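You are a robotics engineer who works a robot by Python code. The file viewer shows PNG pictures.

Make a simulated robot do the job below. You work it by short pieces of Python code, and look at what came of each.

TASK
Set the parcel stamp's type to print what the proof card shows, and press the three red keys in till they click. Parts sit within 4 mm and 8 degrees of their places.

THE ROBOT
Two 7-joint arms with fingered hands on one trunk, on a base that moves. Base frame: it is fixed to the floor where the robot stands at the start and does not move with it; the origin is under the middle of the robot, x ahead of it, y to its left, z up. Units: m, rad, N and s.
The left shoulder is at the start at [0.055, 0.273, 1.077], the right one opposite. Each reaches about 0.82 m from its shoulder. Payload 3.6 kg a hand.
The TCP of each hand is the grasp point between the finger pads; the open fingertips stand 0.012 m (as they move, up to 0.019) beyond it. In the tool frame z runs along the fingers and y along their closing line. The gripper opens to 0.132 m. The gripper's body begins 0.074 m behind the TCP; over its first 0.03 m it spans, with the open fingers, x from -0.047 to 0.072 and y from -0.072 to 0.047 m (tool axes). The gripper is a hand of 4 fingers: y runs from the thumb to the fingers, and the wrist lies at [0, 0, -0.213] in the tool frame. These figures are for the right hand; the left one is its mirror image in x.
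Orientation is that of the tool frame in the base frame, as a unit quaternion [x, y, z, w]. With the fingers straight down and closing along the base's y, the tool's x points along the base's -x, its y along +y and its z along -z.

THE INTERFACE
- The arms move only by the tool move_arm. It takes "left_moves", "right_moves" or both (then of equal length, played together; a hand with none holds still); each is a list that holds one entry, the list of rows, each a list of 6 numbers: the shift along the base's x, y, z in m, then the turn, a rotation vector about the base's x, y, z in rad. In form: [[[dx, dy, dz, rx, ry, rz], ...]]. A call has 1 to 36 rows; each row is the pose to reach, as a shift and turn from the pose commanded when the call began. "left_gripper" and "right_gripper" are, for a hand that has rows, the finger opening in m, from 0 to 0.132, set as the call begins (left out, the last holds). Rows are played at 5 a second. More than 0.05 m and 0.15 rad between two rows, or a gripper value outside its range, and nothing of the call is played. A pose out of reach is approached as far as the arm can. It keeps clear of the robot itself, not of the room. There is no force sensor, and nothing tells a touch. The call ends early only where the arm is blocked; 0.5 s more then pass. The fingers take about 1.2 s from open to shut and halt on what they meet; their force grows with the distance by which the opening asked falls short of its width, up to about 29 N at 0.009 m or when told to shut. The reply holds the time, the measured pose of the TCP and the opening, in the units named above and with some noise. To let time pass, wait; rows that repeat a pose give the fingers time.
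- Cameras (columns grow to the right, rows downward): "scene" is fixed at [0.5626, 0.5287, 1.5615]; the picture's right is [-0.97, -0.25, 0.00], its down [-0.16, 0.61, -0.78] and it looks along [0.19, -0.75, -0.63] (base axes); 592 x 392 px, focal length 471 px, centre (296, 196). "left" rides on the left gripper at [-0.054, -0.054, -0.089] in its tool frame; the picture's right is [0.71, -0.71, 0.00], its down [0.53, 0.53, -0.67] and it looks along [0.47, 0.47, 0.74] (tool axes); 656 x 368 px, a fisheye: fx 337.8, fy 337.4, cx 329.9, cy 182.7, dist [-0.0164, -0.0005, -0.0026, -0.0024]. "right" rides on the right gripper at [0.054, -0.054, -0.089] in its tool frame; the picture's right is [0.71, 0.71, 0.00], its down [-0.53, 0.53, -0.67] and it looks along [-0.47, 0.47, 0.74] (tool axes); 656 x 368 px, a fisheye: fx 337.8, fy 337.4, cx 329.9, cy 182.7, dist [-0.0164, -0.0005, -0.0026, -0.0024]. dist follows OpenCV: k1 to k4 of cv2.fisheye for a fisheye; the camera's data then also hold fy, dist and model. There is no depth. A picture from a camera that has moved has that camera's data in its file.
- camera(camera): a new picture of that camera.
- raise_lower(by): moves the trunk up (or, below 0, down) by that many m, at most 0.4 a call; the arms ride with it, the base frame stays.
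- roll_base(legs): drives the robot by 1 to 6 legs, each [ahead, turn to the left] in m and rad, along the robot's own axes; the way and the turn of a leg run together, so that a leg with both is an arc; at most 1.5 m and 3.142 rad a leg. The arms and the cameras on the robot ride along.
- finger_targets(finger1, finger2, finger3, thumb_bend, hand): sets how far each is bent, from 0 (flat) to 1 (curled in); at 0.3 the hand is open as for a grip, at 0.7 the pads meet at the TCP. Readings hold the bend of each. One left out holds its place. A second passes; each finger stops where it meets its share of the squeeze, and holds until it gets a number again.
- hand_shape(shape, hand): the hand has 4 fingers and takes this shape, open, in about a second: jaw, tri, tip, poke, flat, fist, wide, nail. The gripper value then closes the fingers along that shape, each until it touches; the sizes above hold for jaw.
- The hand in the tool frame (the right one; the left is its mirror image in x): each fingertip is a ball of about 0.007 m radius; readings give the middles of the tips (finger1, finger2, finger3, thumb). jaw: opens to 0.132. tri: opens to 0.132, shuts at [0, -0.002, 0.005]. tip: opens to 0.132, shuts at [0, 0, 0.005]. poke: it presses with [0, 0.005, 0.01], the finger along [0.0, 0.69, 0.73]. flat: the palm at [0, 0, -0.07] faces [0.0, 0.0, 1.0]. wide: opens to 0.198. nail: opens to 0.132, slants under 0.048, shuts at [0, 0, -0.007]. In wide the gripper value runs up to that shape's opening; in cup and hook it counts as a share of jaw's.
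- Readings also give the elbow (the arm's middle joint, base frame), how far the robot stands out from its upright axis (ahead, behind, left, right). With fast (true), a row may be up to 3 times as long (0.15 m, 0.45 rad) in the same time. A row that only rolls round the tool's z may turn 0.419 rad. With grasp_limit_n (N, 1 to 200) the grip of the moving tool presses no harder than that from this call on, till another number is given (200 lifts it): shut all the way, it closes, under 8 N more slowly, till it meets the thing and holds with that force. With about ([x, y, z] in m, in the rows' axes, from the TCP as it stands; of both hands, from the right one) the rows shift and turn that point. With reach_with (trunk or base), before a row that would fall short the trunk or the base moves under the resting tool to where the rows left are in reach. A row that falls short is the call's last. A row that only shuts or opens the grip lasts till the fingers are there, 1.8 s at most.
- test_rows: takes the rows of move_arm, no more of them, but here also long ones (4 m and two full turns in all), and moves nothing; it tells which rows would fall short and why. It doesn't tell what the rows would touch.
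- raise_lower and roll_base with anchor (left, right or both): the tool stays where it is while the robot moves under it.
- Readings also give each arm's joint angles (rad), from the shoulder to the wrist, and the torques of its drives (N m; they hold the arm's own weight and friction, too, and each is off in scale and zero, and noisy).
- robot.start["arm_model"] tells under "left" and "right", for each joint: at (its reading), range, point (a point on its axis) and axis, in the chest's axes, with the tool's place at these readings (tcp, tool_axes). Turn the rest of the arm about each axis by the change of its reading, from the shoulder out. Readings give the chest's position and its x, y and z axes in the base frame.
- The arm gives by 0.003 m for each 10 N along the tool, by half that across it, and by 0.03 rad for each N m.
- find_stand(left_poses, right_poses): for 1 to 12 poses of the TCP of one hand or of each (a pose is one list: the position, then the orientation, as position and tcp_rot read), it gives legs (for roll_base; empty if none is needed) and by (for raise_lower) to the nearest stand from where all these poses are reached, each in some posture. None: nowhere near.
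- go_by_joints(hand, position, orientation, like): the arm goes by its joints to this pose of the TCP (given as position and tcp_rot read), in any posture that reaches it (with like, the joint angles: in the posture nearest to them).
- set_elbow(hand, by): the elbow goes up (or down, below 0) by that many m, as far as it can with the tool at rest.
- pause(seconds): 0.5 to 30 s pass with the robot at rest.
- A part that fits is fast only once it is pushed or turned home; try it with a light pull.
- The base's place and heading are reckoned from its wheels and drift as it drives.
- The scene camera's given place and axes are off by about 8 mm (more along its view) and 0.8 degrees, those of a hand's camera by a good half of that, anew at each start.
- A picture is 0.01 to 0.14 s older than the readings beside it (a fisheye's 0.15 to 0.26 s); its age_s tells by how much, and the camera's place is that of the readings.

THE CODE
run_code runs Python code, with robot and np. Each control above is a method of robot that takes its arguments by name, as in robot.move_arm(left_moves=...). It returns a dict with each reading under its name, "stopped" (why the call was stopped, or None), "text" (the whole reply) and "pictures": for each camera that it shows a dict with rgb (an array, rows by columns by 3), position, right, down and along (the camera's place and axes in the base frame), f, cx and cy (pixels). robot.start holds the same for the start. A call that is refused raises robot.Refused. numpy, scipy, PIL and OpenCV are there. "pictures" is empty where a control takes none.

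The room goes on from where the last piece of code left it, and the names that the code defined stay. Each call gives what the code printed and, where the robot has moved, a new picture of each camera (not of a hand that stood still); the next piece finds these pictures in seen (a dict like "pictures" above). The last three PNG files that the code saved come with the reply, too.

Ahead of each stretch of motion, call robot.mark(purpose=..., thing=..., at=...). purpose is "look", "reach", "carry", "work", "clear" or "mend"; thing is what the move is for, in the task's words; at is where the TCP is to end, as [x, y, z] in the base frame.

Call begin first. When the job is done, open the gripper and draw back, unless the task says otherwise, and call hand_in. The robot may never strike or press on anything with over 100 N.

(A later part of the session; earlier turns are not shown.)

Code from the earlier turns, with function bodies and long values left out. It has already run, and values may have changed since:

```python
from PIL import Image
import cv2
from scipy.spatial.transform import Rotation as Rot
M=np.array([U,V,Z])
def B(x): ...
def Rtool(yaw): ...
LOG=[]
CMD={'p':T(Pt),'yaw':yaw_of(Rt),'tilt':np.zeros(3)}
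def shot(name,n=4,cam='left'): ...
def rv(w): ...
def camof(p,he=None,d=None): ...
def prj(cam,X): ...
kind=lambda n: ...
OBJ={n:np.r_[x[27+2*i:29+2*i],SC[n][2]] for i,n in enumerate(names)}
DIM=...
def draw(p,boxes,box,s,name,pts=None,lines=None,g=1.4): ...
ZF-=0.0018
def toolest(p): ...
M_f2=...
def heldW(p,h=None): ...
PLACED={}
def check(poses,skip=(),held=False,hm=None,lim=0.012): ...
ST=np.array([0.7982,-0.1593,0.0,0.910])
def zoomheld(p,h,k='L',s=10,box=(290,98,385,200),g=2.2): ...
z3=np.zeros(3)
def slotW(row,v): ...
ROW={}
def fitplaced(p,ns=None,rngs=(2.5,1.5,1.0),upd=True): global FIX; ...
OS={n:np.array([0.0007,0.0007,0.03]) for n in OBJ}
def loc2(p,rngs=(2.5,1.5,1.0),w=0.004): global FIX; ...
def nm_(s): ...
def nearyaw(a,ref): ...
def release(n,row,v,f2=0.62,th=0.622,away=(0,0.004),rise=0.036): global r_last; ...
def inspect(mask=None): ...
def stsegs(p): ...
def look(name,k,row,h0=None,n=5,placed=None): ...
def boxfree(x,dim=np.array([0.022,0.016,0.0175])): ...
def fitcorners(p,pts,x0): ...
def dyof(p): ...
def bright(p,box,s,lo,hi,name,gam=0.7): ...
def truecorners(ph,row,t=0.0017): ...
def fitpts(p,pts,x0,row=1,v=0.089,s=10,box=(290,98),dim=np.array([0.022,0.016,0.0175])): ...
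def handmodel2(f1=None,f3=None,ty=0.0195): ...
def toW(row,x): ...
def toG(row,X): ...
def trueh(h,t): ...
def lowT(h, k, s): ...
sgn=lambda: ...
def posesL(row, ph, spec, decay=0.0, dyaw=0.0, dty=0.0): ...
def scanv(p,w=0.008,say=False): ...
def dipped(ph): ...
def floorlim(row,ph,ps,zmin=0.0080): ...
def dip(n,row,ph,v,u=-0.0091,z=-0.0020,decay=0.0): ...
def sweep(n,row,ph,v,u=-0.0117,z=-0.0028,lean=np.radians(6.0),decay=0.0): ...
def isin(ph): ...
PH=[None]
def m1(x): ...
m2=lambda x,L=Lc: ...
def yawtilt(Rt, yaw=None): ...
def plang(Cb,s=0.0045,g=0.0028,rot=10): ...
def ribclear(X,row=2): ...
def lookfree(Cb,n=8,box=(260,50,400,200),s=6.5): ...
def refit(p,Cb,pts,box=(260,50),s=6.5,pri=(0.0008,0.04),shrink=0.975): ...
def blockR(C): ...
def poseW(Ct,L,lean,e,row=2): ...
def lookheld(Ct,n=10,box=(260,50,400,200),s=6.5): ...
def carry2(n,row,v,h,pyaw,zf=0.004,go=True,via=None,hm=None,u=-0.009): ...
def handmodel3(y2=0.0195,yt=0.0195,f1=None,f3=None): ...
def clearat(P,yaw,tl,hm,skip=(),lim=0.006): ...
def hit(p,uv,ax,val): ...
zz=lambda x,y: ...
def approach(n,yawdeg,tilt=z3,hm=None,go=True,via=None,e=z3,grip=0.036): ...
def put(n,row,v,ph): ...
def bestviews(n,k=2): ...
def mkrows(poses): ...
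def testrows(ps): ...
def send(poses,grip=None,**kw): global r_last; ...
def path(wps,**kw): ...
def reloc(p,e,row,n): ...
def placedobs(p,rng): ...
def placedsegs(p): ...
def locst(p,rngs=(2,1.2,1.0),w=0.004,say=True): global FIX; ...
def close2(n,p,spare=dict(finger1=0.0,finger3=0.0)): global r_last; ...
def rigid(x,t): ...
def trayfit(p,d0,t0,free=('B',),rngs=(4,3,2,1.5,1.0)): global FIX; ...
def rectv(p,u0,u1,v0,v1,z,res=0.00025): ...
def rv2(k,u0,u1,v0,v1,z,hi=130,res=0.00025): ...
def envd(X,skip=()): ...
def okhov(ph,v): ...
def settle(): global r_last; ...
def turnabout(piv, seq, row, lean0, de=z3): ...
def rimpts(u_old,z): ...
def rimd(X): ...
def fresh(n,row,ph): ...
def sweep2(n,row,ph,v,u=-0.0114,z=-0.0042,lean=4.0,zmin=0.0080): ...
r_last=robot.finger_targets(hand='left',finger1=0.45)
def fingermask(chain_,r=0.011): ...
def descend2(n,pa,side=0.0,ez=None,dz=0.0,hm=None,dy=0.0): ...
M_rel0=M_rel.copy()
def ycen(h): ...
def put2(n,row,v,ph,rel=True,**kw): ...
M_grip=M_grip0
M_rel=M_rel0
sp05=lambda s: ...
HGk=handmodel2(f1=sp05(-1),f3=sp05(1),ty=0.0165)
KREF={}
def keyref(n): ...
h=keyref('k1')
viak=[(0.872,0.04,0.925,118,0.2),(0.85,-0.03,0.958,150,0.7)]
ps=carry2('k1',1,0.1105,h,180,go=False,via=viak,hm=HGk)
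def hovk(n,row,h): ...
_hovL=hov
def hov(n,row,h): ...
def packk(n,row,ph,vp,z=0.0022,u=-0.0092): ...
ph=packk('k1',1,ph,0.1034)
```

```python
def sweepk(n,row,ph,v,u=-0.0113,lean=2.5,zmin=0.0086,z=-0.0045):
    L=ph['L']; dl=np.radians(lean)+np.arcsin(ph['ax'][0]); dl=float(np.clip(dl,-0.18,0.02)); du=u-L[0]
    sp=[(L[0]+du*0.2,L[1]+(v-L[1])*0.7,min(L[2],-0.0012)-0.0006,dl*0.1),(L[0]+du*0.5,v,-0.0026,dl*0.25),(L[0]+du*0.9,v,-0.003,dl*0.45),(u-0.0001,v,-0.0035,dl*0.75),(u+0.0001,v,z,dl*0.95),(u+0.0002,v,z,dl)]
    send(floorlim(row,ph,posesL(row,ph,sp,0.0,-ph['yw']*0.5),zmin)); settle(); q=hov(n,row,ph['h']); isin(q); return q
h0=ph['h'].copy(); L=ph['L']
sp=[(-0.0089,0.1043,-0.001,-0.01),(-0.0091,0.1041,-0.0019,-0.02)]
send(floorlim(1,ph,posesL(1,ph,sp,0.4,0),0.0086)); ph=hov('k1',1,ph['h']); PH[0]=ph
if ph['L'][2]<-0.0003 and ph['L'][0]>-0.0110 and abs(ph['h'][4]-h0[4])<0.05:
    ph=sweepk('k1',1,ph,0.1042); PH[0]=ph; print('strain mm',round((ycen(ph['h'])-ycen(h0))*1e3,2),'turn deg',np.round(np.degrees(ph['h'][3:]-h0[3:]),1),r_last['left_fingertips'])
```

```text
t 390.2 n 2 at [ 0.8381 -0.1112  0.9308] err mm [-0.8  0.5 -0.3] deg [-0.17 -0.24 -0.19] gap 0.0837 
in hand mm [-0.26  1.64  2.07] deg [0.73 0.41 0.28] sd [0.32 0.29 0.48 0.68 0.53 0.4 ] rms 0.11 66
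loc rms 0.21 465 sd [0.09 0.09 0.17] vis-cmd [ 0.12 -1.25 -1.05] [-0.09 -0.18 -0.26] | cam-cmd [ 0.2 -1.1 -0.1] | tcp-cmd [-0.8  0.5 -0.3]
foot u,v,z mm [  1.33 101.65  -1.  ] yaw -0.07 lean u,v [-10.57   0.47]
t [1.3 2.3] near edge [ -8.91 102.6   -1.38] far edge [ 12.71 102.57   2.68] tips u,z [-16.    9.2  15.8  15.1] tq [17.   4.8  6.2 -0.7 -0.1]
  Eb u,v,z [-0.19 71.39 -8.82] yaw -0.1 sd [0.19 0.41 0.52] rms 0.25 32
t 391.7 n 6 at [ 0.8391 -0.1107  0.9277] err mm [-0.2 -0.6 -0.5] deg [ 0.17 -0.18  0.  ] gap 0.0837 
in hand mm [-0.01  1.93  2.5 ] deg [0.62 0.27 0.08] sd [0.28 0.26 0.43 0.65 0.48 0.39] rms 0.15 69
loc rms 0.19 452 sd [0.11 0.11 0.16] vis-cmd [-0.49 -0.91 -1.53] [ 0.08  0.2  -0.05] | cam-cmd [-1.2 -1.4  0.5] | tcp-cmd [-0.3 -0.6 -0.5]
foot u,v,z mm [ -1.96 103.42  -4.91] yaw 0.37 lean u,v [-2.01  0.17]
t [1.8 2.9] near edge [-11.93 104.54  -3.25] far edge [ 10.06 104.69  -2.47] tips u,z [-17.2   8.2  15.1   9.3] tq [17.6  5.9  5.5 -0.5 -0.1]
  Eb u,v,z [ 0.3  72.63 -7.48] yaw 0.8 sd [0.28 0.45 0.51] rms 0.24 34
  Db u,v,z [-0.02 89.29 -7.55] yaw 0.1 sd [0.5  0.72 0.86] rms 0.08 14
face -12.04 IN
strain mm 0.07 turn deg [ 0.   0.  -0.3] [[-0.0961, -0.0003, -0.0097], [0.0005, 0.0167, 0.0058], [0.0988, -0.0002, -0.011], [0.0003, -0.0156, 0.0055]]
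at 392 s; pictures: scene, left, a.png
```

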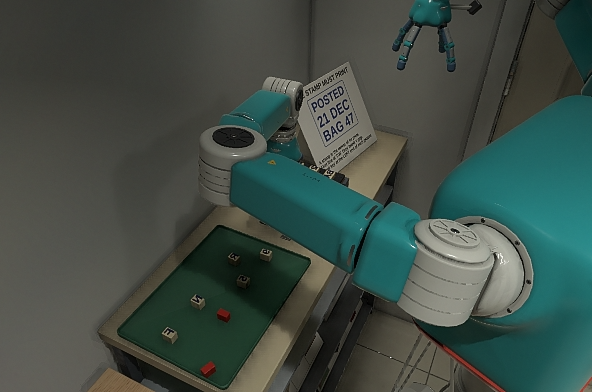

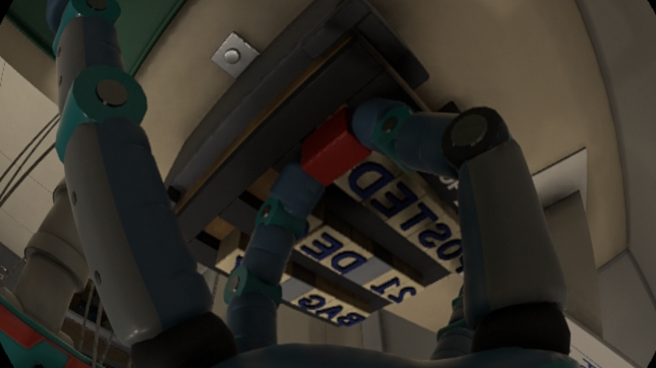

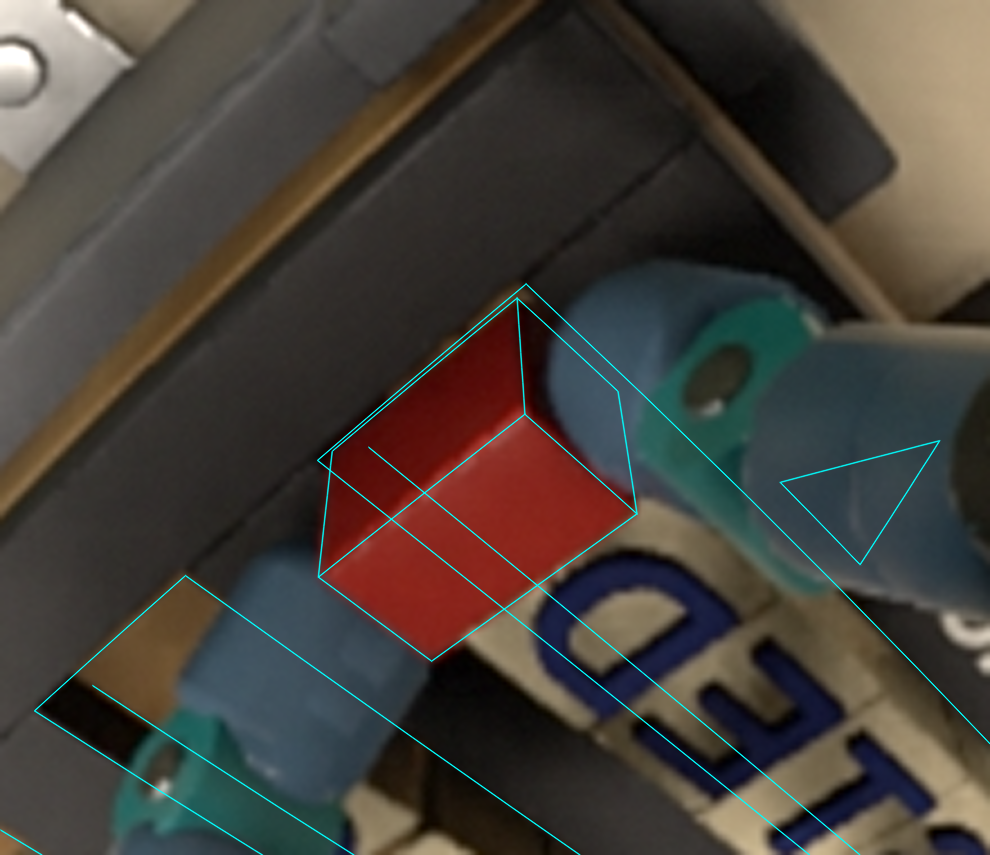

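```python
c=CMD['p'].copy(); send([(c+np.array([0.0002,-0.0002,-0.0012])*s,CMD['yaw'],CMD['tilt']) for s in (0.8,1)]); settle()
ph=hov('k1',1,ph['h']); PH[0]=ph; print('strain mm',round((ycen(ph['h'])-ycen(h0))*1e3,2),'turn deg',np.round(np.degrees(ph['h'][3:]-h0[3:]),1),r_last['left_fingertips']); bright(ph,(290,90,400,205),9,5,110,'b.png');
```

```text
t 392.8 n 2 at [ 0.8382 -0.1119  0.9265] err mm [-1.3 -1.6 -0.5] deg [ 0.24 -0.09  0.  ] gap 0.0837 
in hand mm [0.22 2.06 2.82] deg [ 0.47 -0.55  0.12] sd [0.26 0.25 0.41 0.6  0.47 0.37] rms 0.15 71
loc rms 0.2 452 sd [0.11 0.11 0.15] vis-cmd [-0.81 -1.43 -1.81] [ 0.11  0.18 -0.05] | cam-cmd [-0.4 -2.   0.3] | tcp-cmd [-1.3 -1.8 -0.4]
foot u,v,z mm [ -2.24 102.71  -6.7 ] yaw 0.32 lean u,v [-1.88 -0.67]
t [2.1 3.2] near edge [-12.07 104.    -4.72] far edge [  9.91 104.13  -4.  ] tips u,z [-17.3   6.7  14.9   7.8] tq [17.1  5.7  6.5  0.2  0.1]
  Eb u,v,z [ 0.12 72.31 -7.88] yaw 1.0 sd [0.29 0.46 0.52] rms 0.25 36
  Db u,v,z [-0.04 89.43 -7.53] yaw 0.6 sd [0.5  0.72 0.86] rms 0.09 14
strain mm 0.04 turn deg [-0.1 -0.8 -0.3] [[-0.0961, -0.0003, -0.0097], [0.0005, 0.0167, 0.0058], [0.0988, -0.0002, -0.011], [0.0003, -0.0156, 0.0055]]
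at 393 s; pictures: scene, a.png, b.png
```

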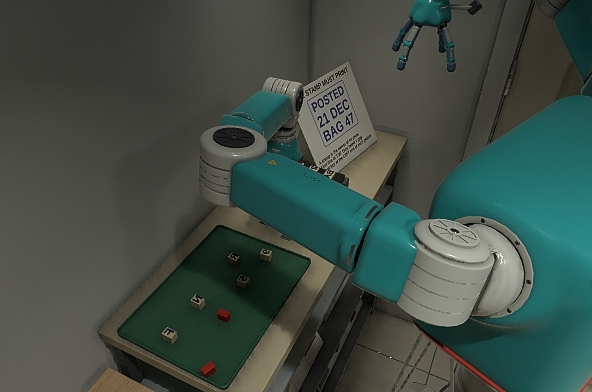

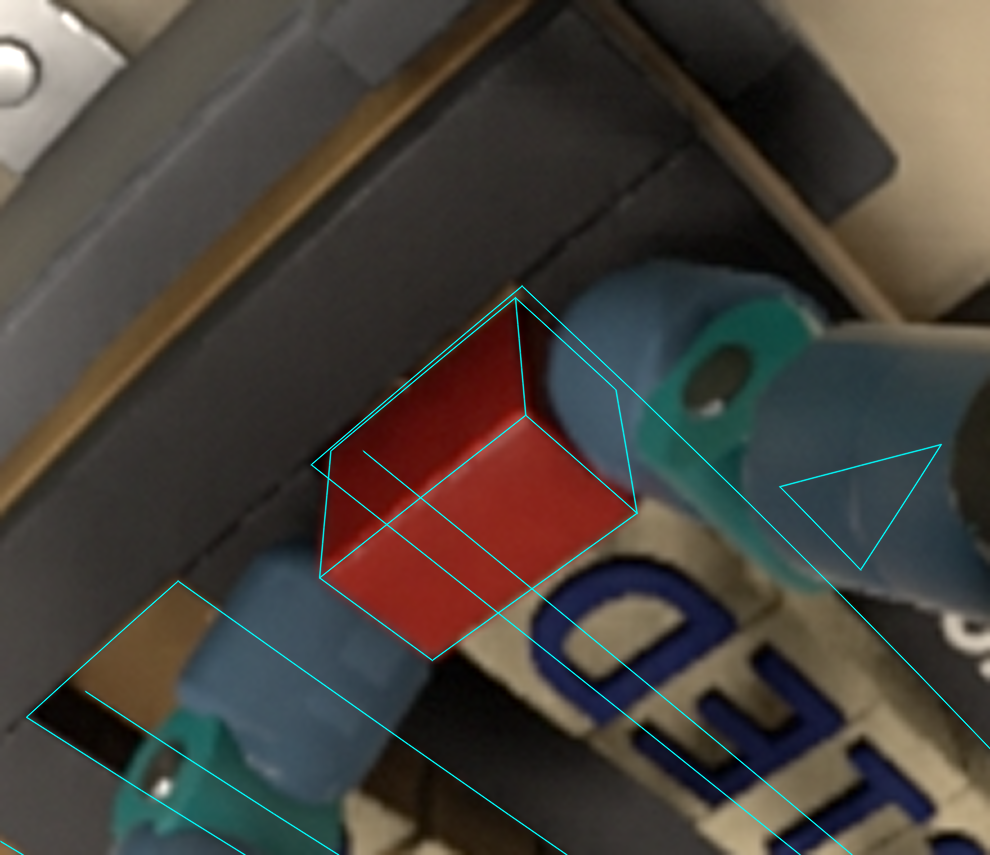

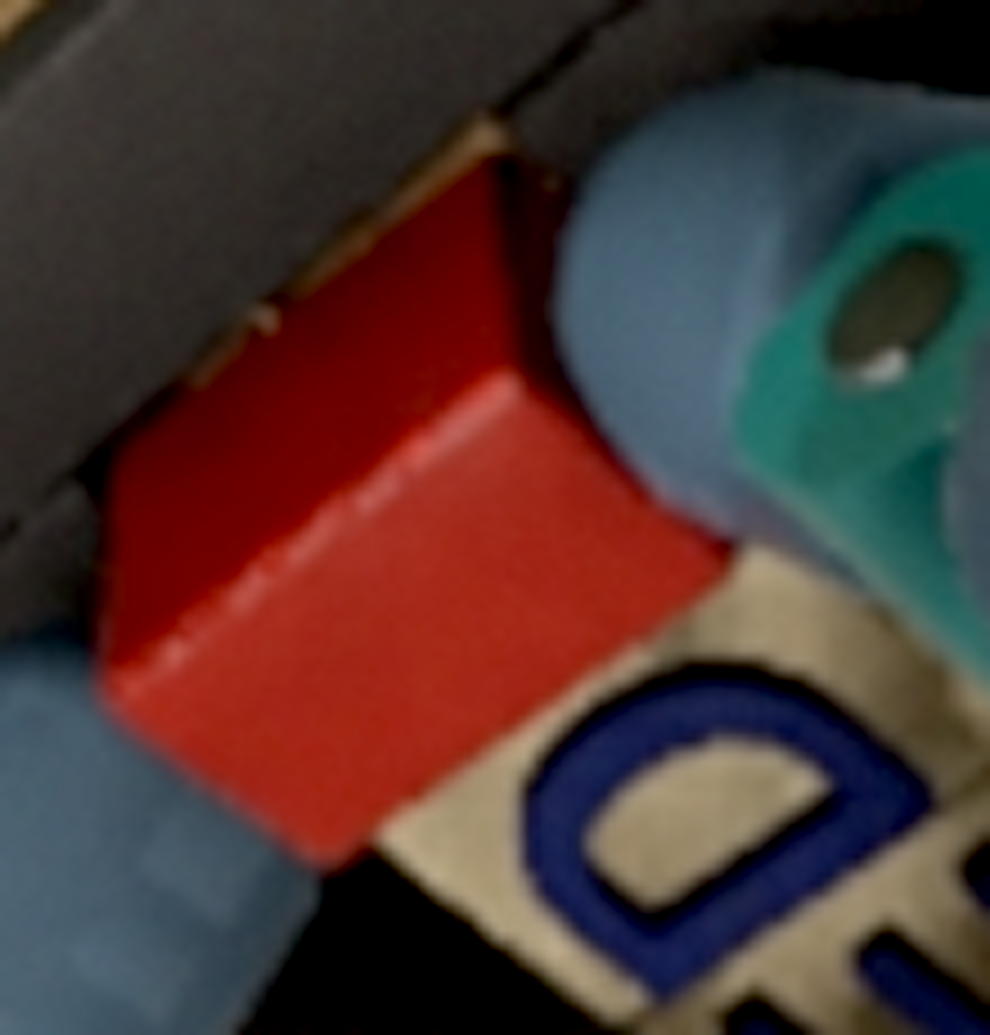

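```python
PLACED['Db']=slotW(1,0.0892)
pv=release('k1',1,0.1043,f2=0.622,th=0.626,away=(0,0.0),rise=0.016); bright(pv,(280,60,420,200),7,5,110,'b.png');
```

```text
tips [-0.0002, 0.0197, 0.0049] [-0.0006, -0.02, 0.0049]
t 395.7 n 4 at [ 0.8398 -0.111   0.9422] err mm [ 0.2 -0.7 -0.8] deg [ 0.24 -0.09  0.  ] gap 0.0847 
loc rms 0.22 527 sd [0.08 0.1  0.13] vis-cmd [ 0.42 -1.24 -1.05] [ 0.13 -0.1  -0.08] | cam-cmd [ 0.1 -1.3  0.5] | tcp-cmd [ 0.2 -0.7 -0.8]
  k1 u,v,z [ -1.21 104.44  -9.  ] yaw -0.7 sd [0.2  0.22 0.44] rms 0.11 53
  Db u,v,z [ 0.03 88.96 -7.55] yaw -0.1 sd [0.45 0.51 0.9 ] rms 0.26 27
  Eb u,v,z [-0.17 71.59 -8.69] yaw 0.6 sd [0.3  0.45 0.62] rms 0.22 32
  T u,v,z [ 0.05 56.47 -7.59] yaw 1.0 sd [0.21 0.41 0.47] rms 0.34 38
  Ea u,v,z [-0.2  72.05 -8.09] yaw 0.3 sd [0.38 0.39 0.5 ] rms 0.28 28
  S u,v,z [-0.09 40.93 -8.2 ] yaw -0.1 sd [0.21 0.51 0.5 ] rms 0.21 35
  Da u,v,z [-0.45 55.6  -8.52] yaw -0.1 sd [0.37 0.43 0.48] rms 0.32 39
  O u,v,z [-0.04 22.72 -8.44] yaw 0.9 sd [0.25 0.71 0.58] rms 0.29 25
  7 u,v,z [-0.12 89.7  -7.46] yaw 0.8 sd [0.55 0.26 0.46] rms 0.23 32
  b2 u,v,z [-0.02 39.56 -8.01] yaw 0.4 sd [0.36 0.49 0.45] rms 0.14 47
  1 u,v,z [ 0.05 23.88 -7.76] yaw 0.2 sd [0.41 0.62 0.53] rms 0.3 35
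  b1 u,v,z [ 0.11 55.71 -7.84] yaw 1.1 sd [0.53 0.49 0.48] rms 0.2 28
  G u,v,z [ 0.25 39.57 -7.37] yaw 0.0 sd [0.52 0.52 0.46] rms 0.27 29
  2 u,v,z [-0.09  7.64 -7.85] yaw -0.7 sd [0.42 0.7  0.53] rms 0.34 29
  A u,v,z [-0.08 23.2  -7.61] yaw 0.7 sd [0.52 0.58 0.46] rms 0.35 31
  B u,v,z [-0.32  8.77 -7.17] yaw 0.1 sd [0.51 0.62 0.46] rms 0.37 27
at 396 s; pictures: scene, left, a.png, b.png
```

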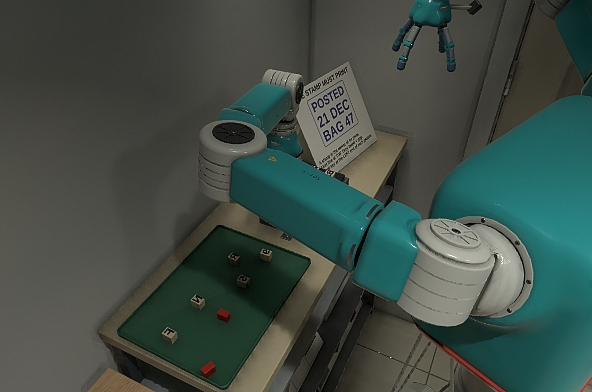

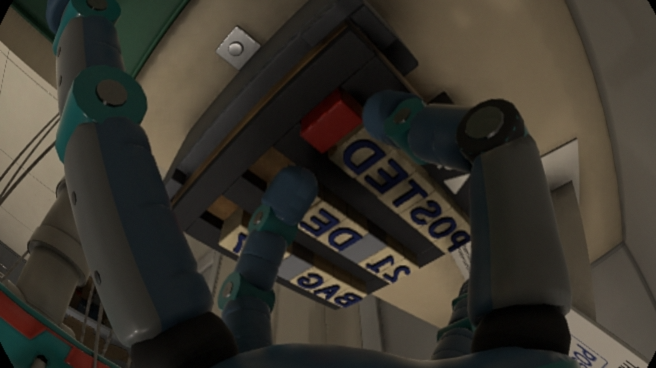

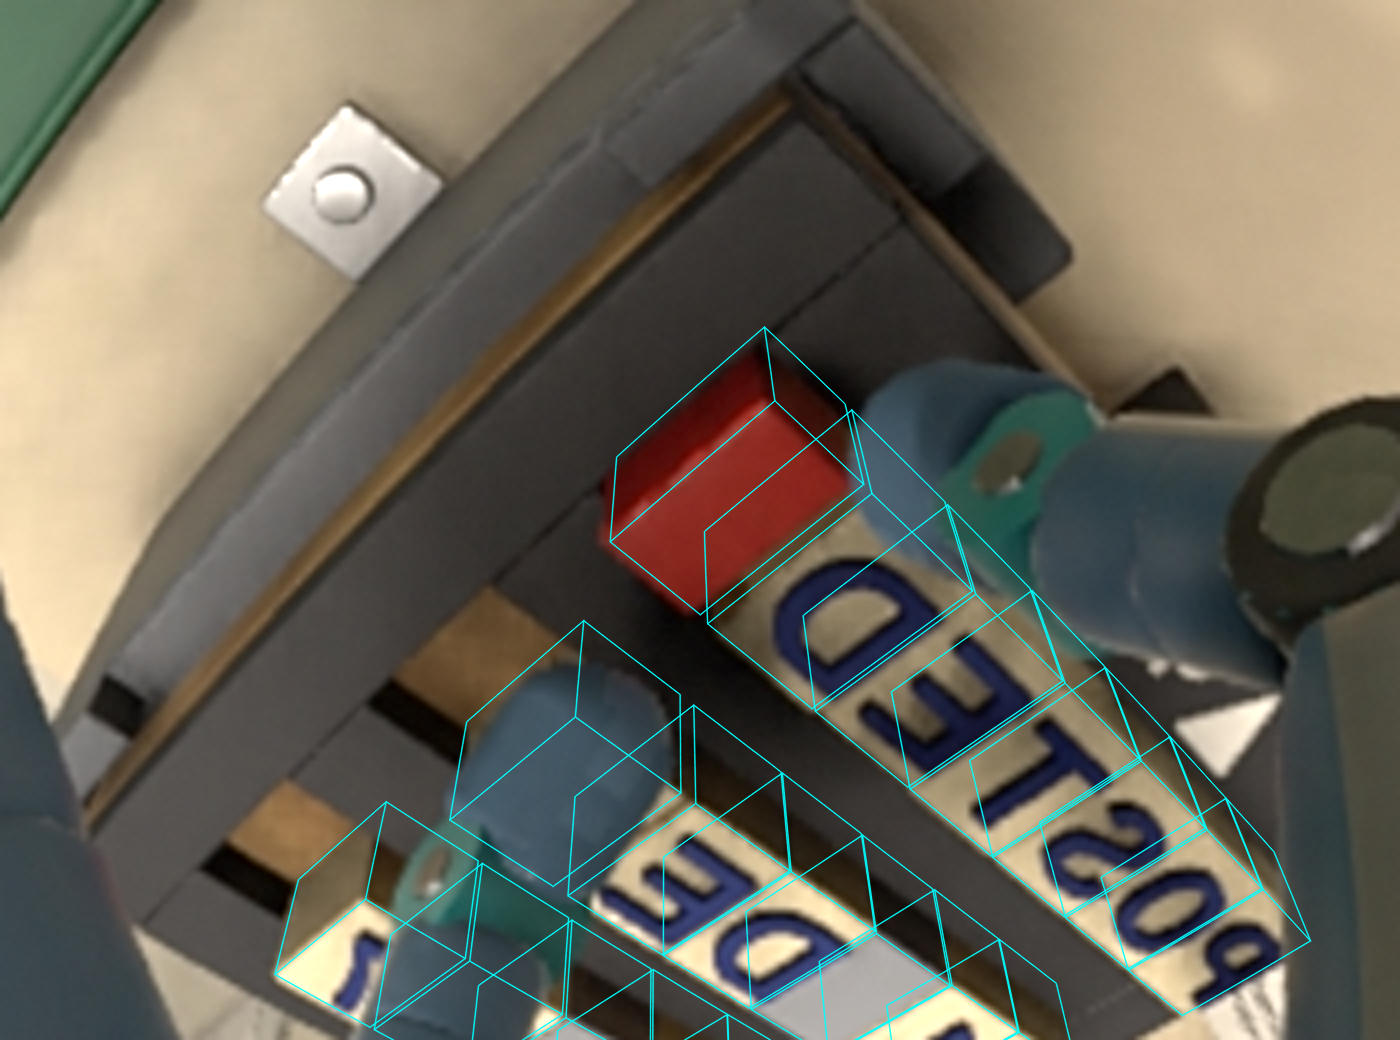

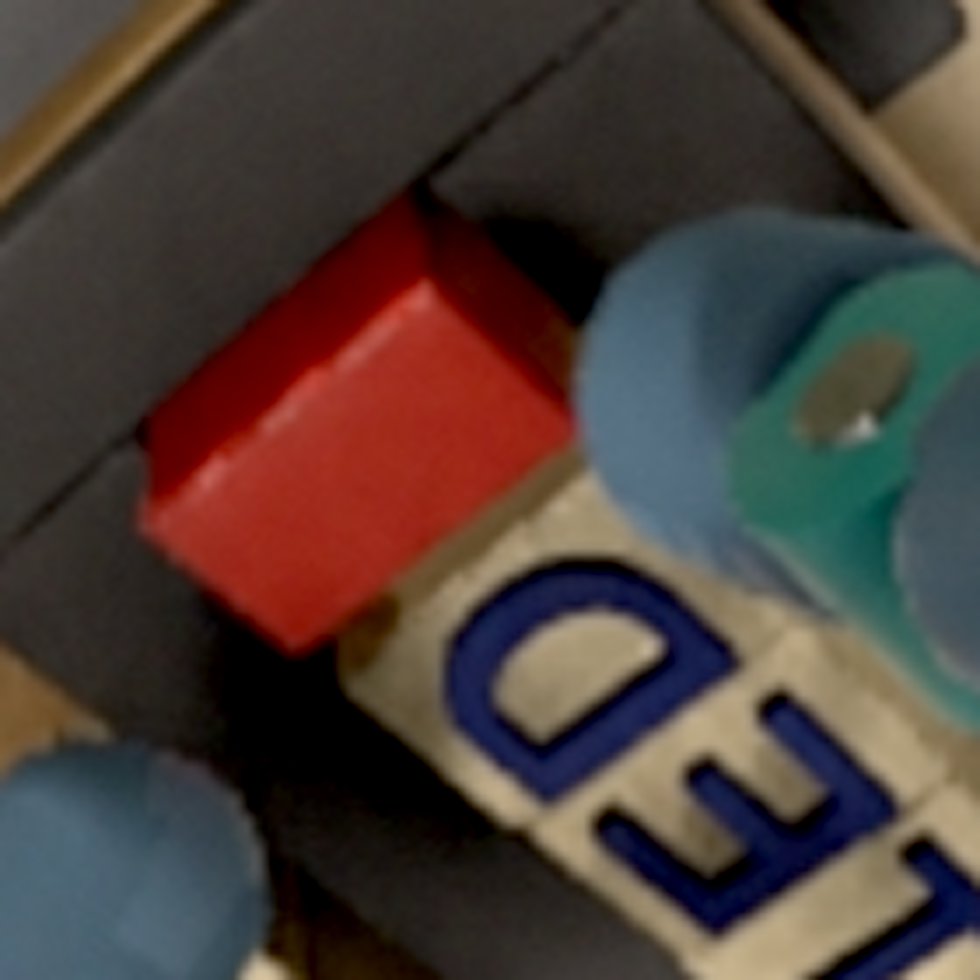

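```python
def jac(r):
    am=robot.start['arm_model']['left']; q=np.array(r['left_joint angles']); Rq=np.eye(3); t=np.zeros(3); A=[];Pp=[]
    for i in range(7):
        a=Rq@np.array(am['axis'][i]); p_=Rq@np.array(am['point'][i])+t; A.append(a); Pp.append(p_); Q=rv(a/np.linalg.norm(a)*(q[i]-am['at'][i])); Rq=Q@Rq; t=Q@(t-p_)+p_
    tcp=Rq@np.array(am['tcp'])+t; Rc=np.array(r['chest axes']).T
    return np.array([Rc@np.cross(A[i],tcp-Pp[i]) for i in range(7)]), Rc@tcp+r['chest position']
J,tc=jac(r_last); print(np.round(J,3),tc,r_last['left_position'])
tq=np.array([l[0]['left_joint torques'] for l in LOG[-6:]]); print(tq)
def fz(r,t0):
    J,_=jac(r); d=np.array(r['left_joint torques'])-t0; w=np.array([1,1,1,1,0.5,0.5,0.5]); jz=J[:,2]
    return float(-(w*jz)@d/((w*jz)@jz))
TQ0=tq[-4:].mean(0); print([round(fz(l[0],TQ0),1) for l in LOG[-6:]])
```

```text
[[ 0.049 -0.214  0.479]
 [ 0.44   0.259  0.14 ]
 [-0.093 -0.233  0.301]
 [-0.309  0.012 -0.034]
 [-0.211  0.015 -0.007]
 [ 0.016  0.212 -0.001]
 [-0.    -0.    -0.   ]] [ 0.8003 -0.2717  0.9443] [0.8022, -0.272, 0.9422]
[[16.13  5.13  6.02 -0.32 -0.2  -0.25 -0.13]
 [16.81  5.38  6.02 -0.42 -0.23 -0.16 -0.13]
 [16.97  4.85  6.16 -0.67 -0.07 -0.08 -0.18]
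 [16.7   5.31  6.02 -1.01  0.01 -0.09 -0.25]
 [17.63  4.64  5.82 -0.33  0.07 -0.19 -0.21]
 [17.25  5.55  6.03 -0.42 -0.02 -0.15 -0.13]]
[1.4, 0.3, 0.2, 0.5, -0.3, -0.3]
at 396 s; pictures: none, as the robot has not moved
```

```python
pv_k1=pv; e=np.array([0.0,-0.0009,-0.0005]); y=np.pi+ST[2]
def keypose(row,v,z,u=0.0003): return toW(row,[u,v,z])-e
robot.mark(purpose='work',thing='red key',at=[float(x) for x in B(toW(1,[0,0.1048,0.0213]))])
r_last=robot.finger_targets(hand='left',finger2=0.705,thumb_bend=0.705); print(r_last['left_fingertips'],r_last['left_bend'])
tp=np.array(r_last['left_fingertips']); assert tp[1,1]<0.0095 and tp[3,1]>-0.0095
c=CMD['p'].copy(); t1_=keypose(1,0.1048,0.0213); tl0=CMD['tilt'].copy()
ps=[(c+(t1_-c)*np.array([a,a,b]),y,tl0*(1-a)) for a,b in [(0.7,0.4),(1,0.8)]]+[(t1_+[0,0,-d_*1e-3],y,z3) for d_ in (1,3.5,6)]
r=send(ps); print('F',round(fz(r,TQ0),1),r['left_fingertips'],r['left_bend'])
p=shot(nm_('P'),4); bright(p,(260,60,420,220),6,5,110,'b.png');
```

```text
[[-0.0961, -0.0003, -0.0097], [-0.0002, 0.0081, 0.0047], [0.0988, -0.0002, -0.011], [-0.0004, -0.0069, 0.0048]] [0.04, 0.69, 0.0, 0.7]
t 398.1 n 5 at [ 0.8396 -0.1102  0.9343] err mm [-0.2 -1.4  6.3] deg [-0.32 -0.03 -0.08] gap 0.083 
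F 13.8 [[-0.0961, -0.0003, -0.0097], [0.0007, 0.0073, 0.0048], [0.0988, -0.0002, -0.011], [0.0001, -0.0059, 0.0046]] [0.04, 0.7, 0.0, 0.7]
at 398 s; pictures: scene, left, b.png
```

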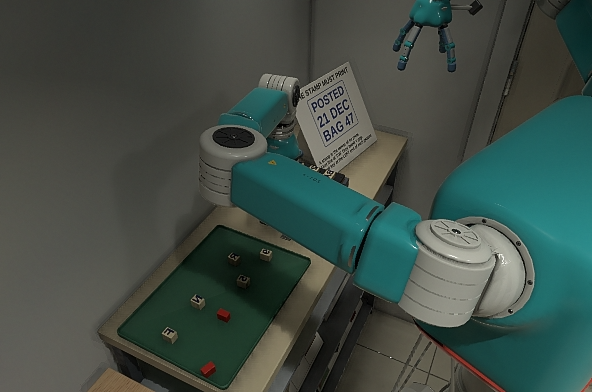

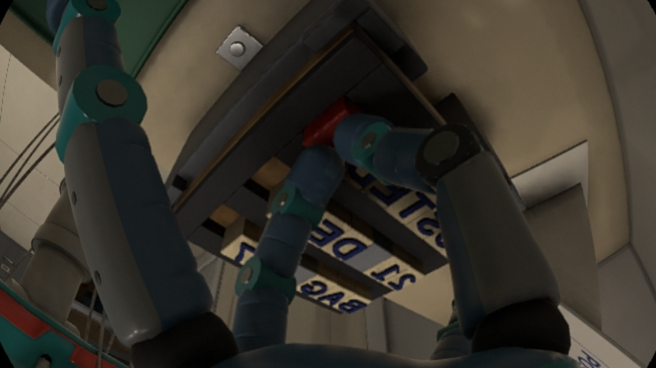

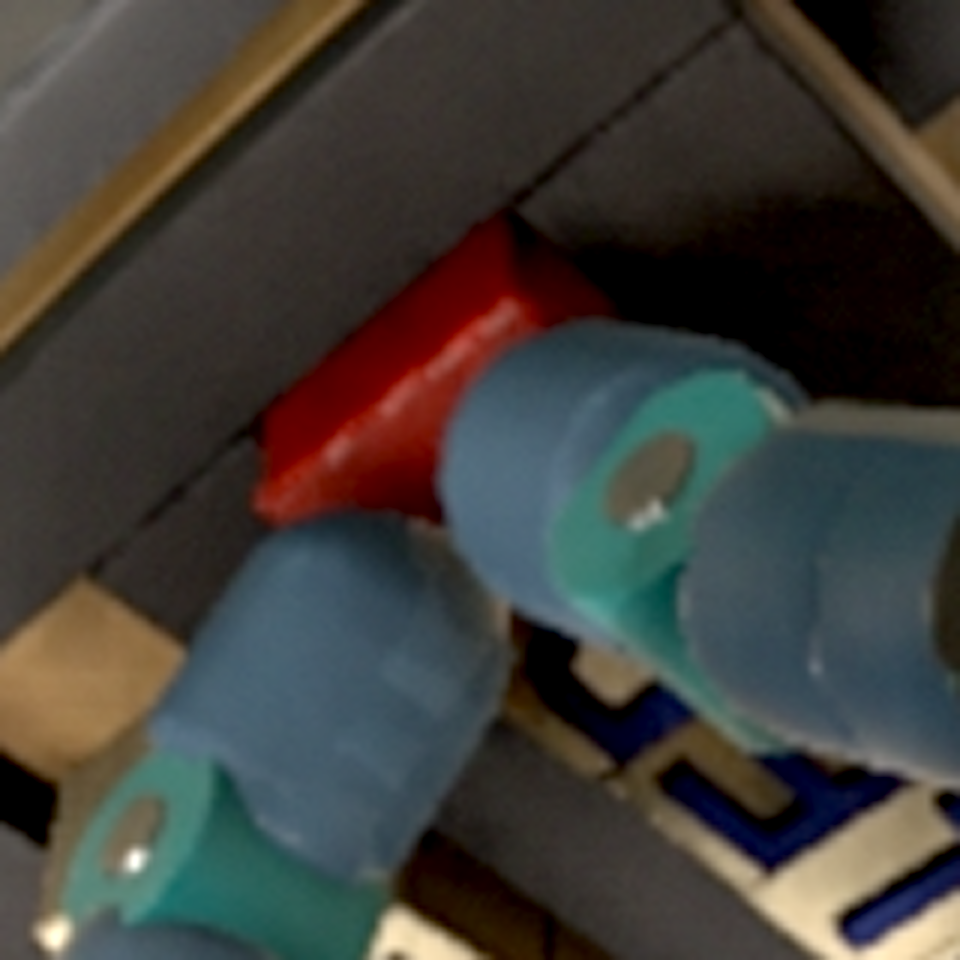

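```python
fc=lambda s,y_:[(0,s*0.04,-0.082),(0,s*(0.037+y_*0.45),-0.033),(0,s*(y_*0.75+0.0115),-0.008),(0,s*y_,0.0035)]
M_press=(M_rel0|fingermask(fc(1,0.007),0.012).astype(M_rel0.dtype)|fingermask(fc(-1,0.007),0.012).astype(M_rel0.dtype))
p['mask']=M_press; p['placed']=list(PLACED); camof(p); locst(p); pp1=p
def keyrect(p,row,name=None,z=0.0093,hi=110):
    cam=camof(p); res=0.00006; U,V=np.meshgrid(np.arange(0.018,-0.018,-res),np.arange(0.122,0.088,-res),indexing='ij')
    o=toW(row,[0,0.105,0]); c_,s_=np.cos(ST[2]),np.sin(ST[2]); X=np.stack([o[0]+c_*U-s_*(V-0.105),o[1]+s_*U+c_*(V-0.105),np.full_like(U,ST[3]+z)],-1)
    uv=prj(cam,X.reshape(-1,3)).reshape(U.shape+(2,)).astype(np.float32); im=cv2.remap(p['avg'],uv[...,0],uv[...,1],cv2.INTER_CUBIC); im=(255*np.clip(im/hi,0,1)**0.7).astype(np.uint8).copy()
    for u_ in (-0.011,0.011): yy=int((0.018-u_)/res); cv2.line(im,(0,yy),(im.shape[1],yy),(0,255,255),1)
    for v_ in (0.1121,0.097): xx=int((0.122-v_)/res); cv2.line(im,(xx,0),(xx,im.shape[0]),(0,255,255),1)
    return im
Image.fromarray(np.concatenate([keyrect(pv_k1,1),keyrect(pp1,1)],1)).save('a.png')
print(np.round(toG(1,camof(pv_k1)[0])*1e3,1),np.round(toG(1,camof(pp1)[0])*1e3,1))
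```

```text
loc rms 0.2 346 sd [0.13 0.11 0.18] vis-cmd [-0.91 -2.19  5.22] [-0.29  0.2  -0.13] | cam-cmd [-0.8 -1.2  7.4] | tcp-cmd [-0.2 -1.4  6.3]
[ 43.6 155.8 118.4] [ 45.9 156.6 107.8]
at 398 s; pictures: a.png
```

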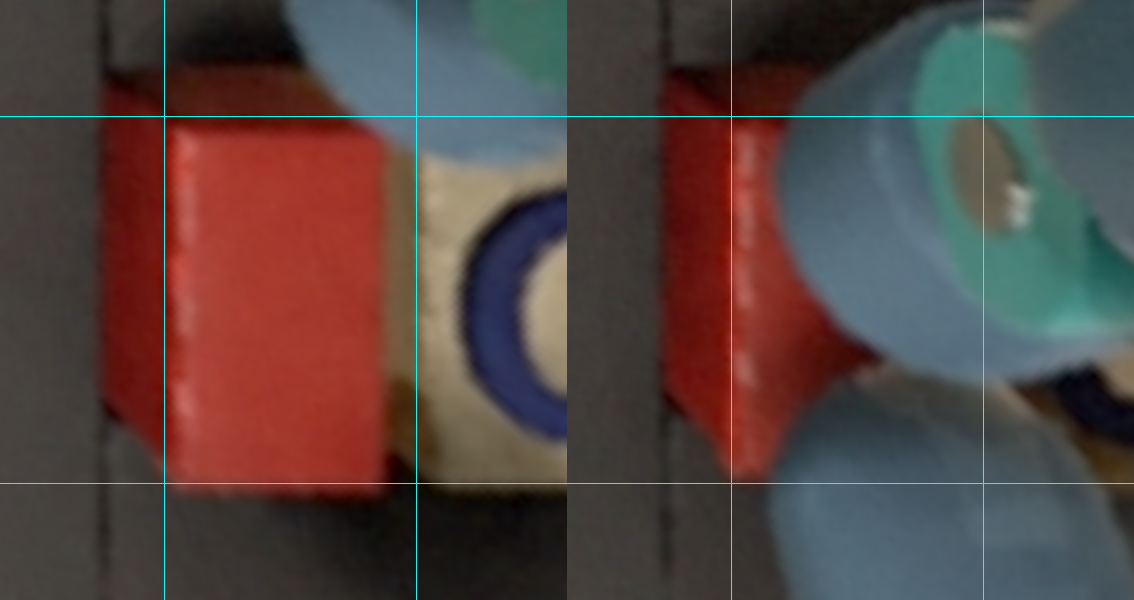

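```python
c=CMD['p'].copy(); r=send([(c+[0,0,-0.0025],y,z3),(c+[0,0,-0.004],y,z3)]); print('F',round(fz(r,TQ0),1),r['left_fingertips'],r['left_bend'])
p=shot(nm_('P'),4); p['mask']=M_press; p['placed']=list(PLACED); camof(p); locst(p); pp2=p
up=keypose(1,0.1050,0.0275); c=CMD['p'].copy(); robot.mark(purpose='work',thing='red key',at=[float(x) for x in B(up)])
send([(c+(up-c)*s,y,z3) for s in (0.4,0.85,1)])
r_last=robot.finger_targets(hand='left',finger2=0.620,thumb_bend=0.622); print(r_last['left_fingertips'])
pv=inspect()
Image.fromarray(np.concatenate([keyrect(pv_k1,1),keyrect(pp2,1),keyrect(pv,1)],1)).save('b.png')
```

```text
t 398.8 n 2 at [ 0.8386 -0.1102  0.9324] err mm [-1.3 -1.4  8.4] deg [-0.41  0.04 -0.15] gap 0.083 
F 16.9 [[-0.0961, -0.0003, -0.0097], [-0.0001, 0.0051, 0.0047], [0.0988, -0.0002, -0.011], [-0.0004, -0.0094, 0.0042]] [0.04, 0.71, 0.0, 0.67]
loc rms 0.19 342 sd [0.13 0.1  0.18] vis-cmd [-1.57 -2.27  8.23] [-0.42  0.18 -0.17] | cam-cmd [-1.7 -1.9  9.7] | tcp-cmd [-1.3 -1.4  8.4]
t 399.8 n 3 at [ 0.8405 -0.1084  0.9387] err mm [ 0.6  0.2 -1.5] deg [-0.09  0.07 -0.08] gap 0.083 
[[-0.0961, -0.0003, -0.0097], [0.0, 0.0207, 0.0044], [0.0988, -0.0002, -0.011], [-0.0001, -0.0213, 0.0049]]
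loc rms 0.21 528 sd [0.09 0.1  0.15] vis-cmd [ 0.3   0.07 -0.86] [-0.16  0.41 -0.04] | cam-cmd [-0.1 -0.1 -0.5] | tcp-cmd [ 0.5  0.3 -1.6]
  k1 u,v,z [ -1.34 104.37 -10.39] yaw 0.0 sd [0.26 0.27 0.51] rms 0.2 49
  Db u,v,z [-0.01 88.59 -7.5 ] yaw -0.4 sd [0.42 0.5  0.75] rms 0.28 27
  Eb u,v,z [-0.02 71.94 -8.28] yaw 0.6 sd [0.3  0.46 0.57] rms 0.26 36
  T u,v,z [-0.16 56.31 -7.96] yaw 0.0 sd [0.23 0.43 0.46] rms 0.22 37
  Ea u,v,z [-0.17 72.34 -8.06] yaw 0.2 sd [0.38 0.37 0.46] rms 0.14 32
  S u,v,z [-0.28 39.22 -8.45] yaw 0.2 sd [0.25 0.59 0.52] rms 0.24 31
  Da u,v,z [-0.4  55.57 -8.44] yaw -0.3 sd [0.4  0.45 0.47] rms 0.3 37
  O u,v,z [ 0.02 23.72 -8.12] yaw -0.3 sd [0.33 0.82 0.66] rms 0.23 19
  7 u,v,z [-0.02 89.56 -7.47] yaw 1.1 sd [0.57 0.28 0.45] rms 0.22 23
  b2 u,v,z [-0.06 39.61 -8.15] yaw 1.7 sd [0.38 0.51 0.44] rms 0.16 45
  1 u,v,z [ 0.05 24.27 -7.8 ] yaw 1.0 sd [0.44 0.65 0.52] rms 0.32 28
  b1 u,v,z [ 0.39 55.96 -7.54] yaw 1.2 sd [0.52 0.47 0.44] rms 0.34 36
  G u,v,z [ 0.1  39.38 -7.52] yaw 0.0 sd [0.53 0.54 0.45] rms 0.29 28
  2 u,v,z [ 0.    8.6  -7.81] yaw -0.0 sd [0.43 0.76 0.51] rms 0.31 29
  A u,v,z [-0.1  24.7  -7.69] yaw 1.3 sd [0.53 0.65 0.45] rms 0.4 22
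  B u,v,z [-0.23  8.79 -7.33] yaw 0.9 sd [0.53 0.73 0.48] rms 0.49 21
at 401 s; pictures: scene, left, a.png, b.png
```

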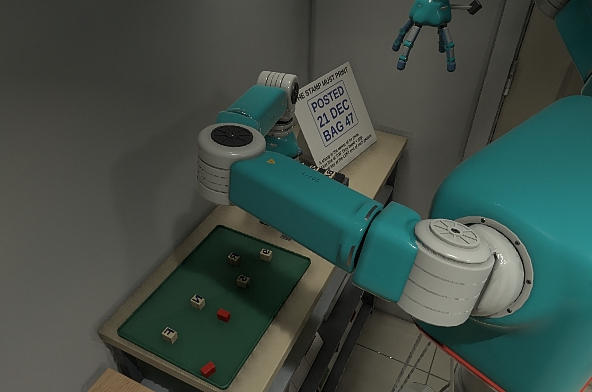

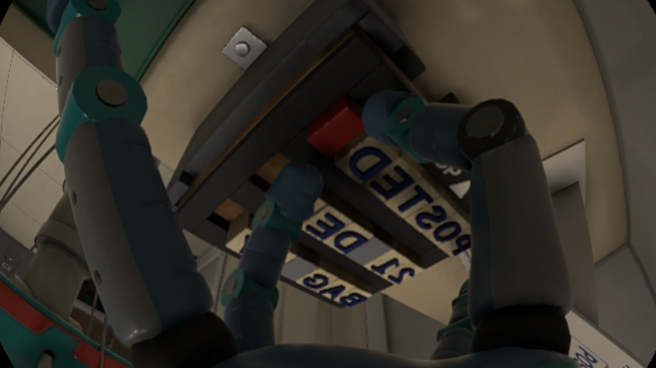

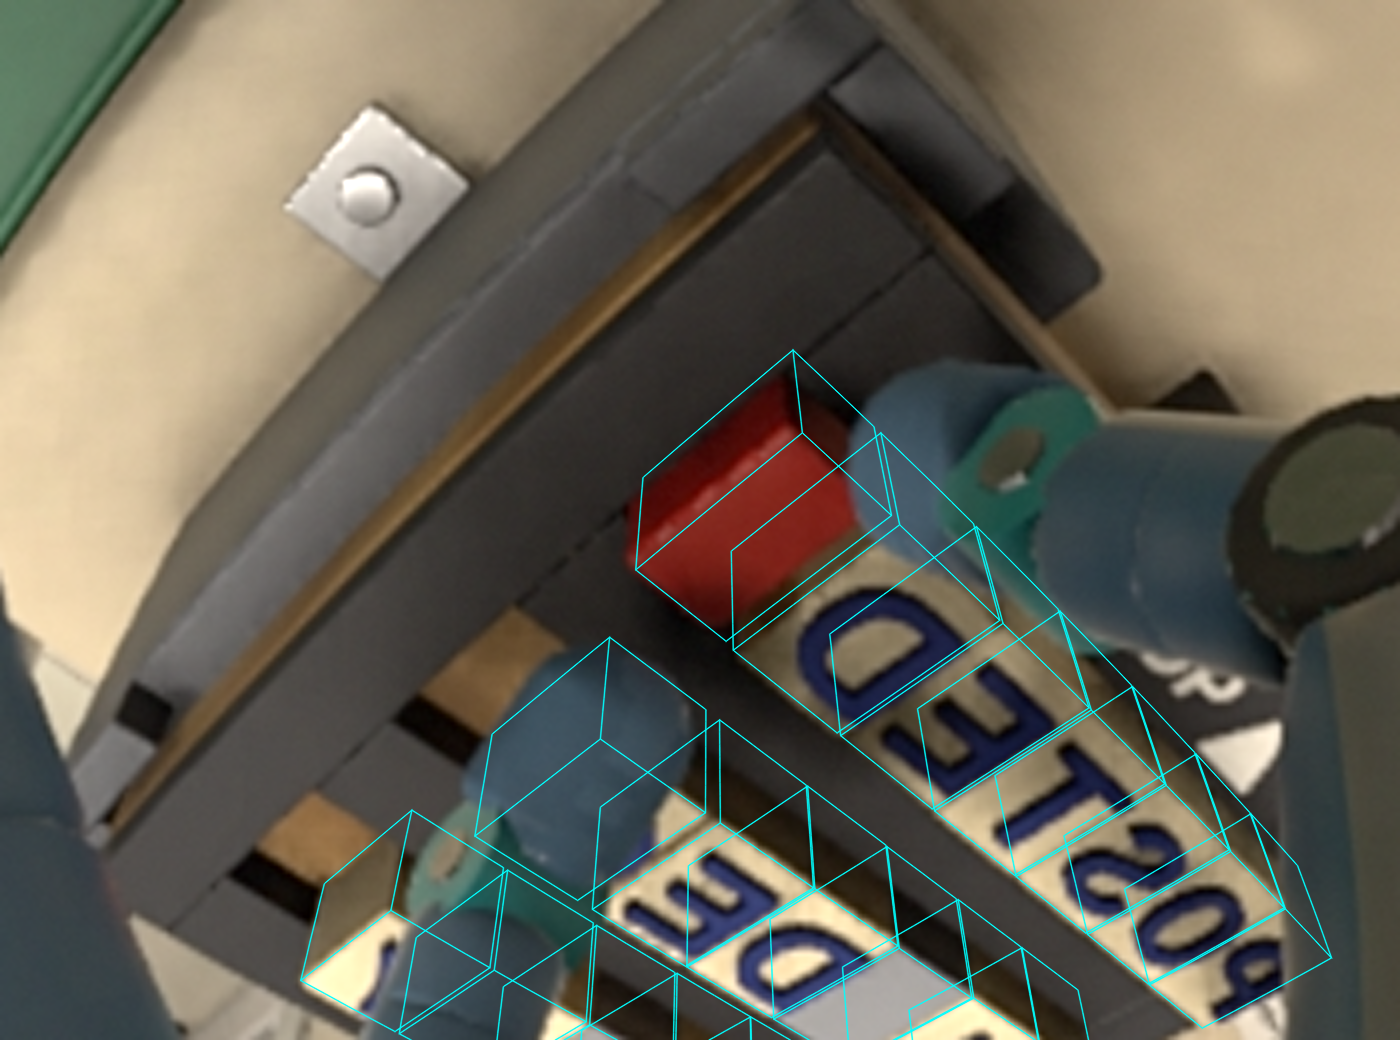

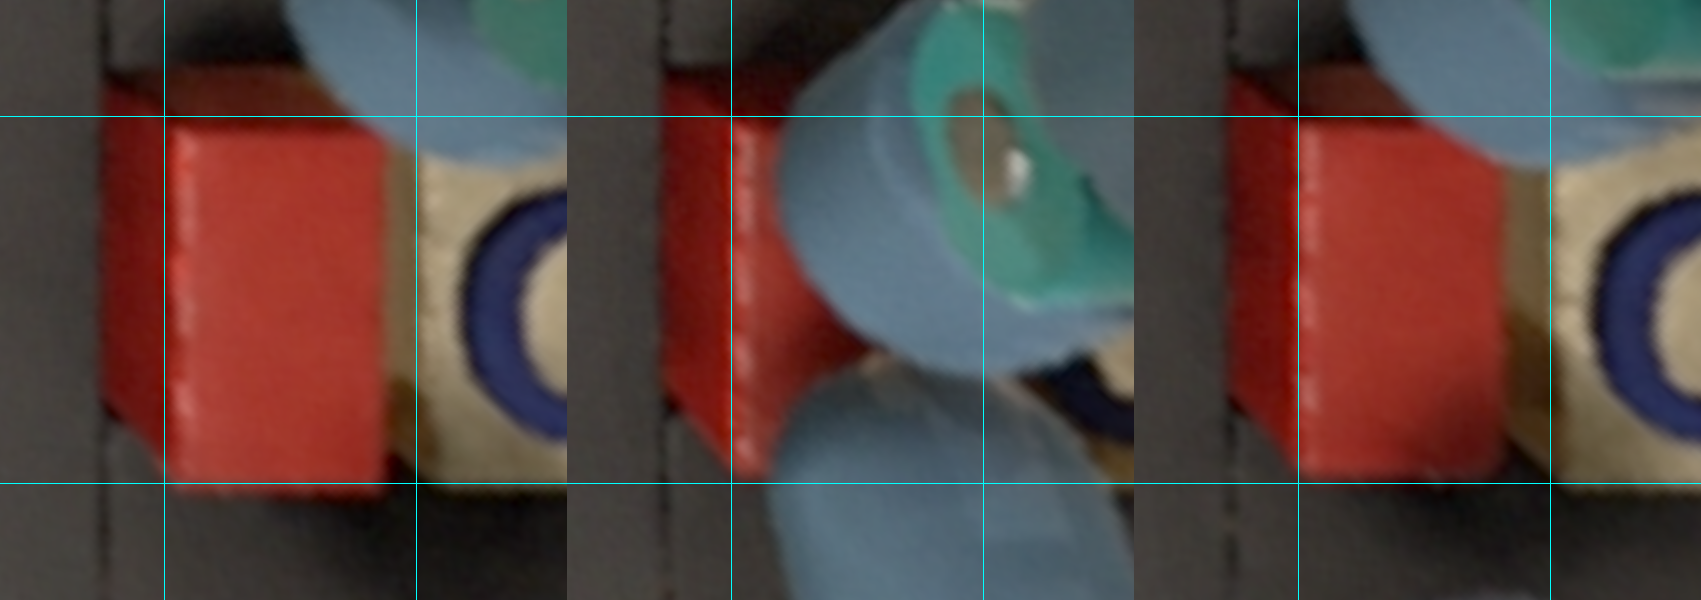

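```python
pv_k1b=pv; c=CMD['p'].copy(); t_=toW(1,[0.0003,0.1053,0.0135]); robot.mark(purpose='work',thing='red key',at=[float(x) for x in B(t_)])
r=send([(c+(t_-c)*s,y,z3) for s in (0.4,0.8,0.96,1)]); print('F',round(fz(r,TQ0),1))
r_last=robot.finger_targets(hand='left',finger2=0.647,thumb_bend=0.650); print(r_last['left_fingertips'],'F',round(fz(r_last,TQ0),1))
def keyshot():
    p=shot(nm_('P'),6); p['mask']=M_grip|M_f2|M_rel; p['placed']=list(PLACED); camof(p); locst(p); P_,R_=toolest(p)
    print('tips',np.round(toG(2,np.array(r_last['left_fingertips'])[[1,3]]@R_.T+P_)*1e3,1).tolist()); return p
pq1=keyshot(); bright(pq1,(280,80,420,220),7,5,110,'b.png');
```

```text
t 401.9 n 4 at [ 0.8403 -0.1097  0.9246] err mm [ 0.5 -0.5 -1.1] deg [-0.18  0.15 -0.08] gap 0.0844 
F 0.8
[[-0.0961, -0.0003, -0.0097], [0.0, 0.0207, 0.0044], [0.0988, -0.0002, -0.011], [-0.0003, -0.0113, 0.0039]] F 1.7
loc rms 0.19 463 sd [0.11 0.11 0.15] vis-cmd [ 0.62 -1.07 -1.04] [-0.15  0.37  0.02] | cam-cmd [ 0.4 -0.2  0.7] | tcp-cmd [ 1.7  0.1 -0.9]
tips [[20.2, 104.2, 8.2], [52.2, 104.5, 8.5]]
at 403 s; pictures: scene, left, b.png
```

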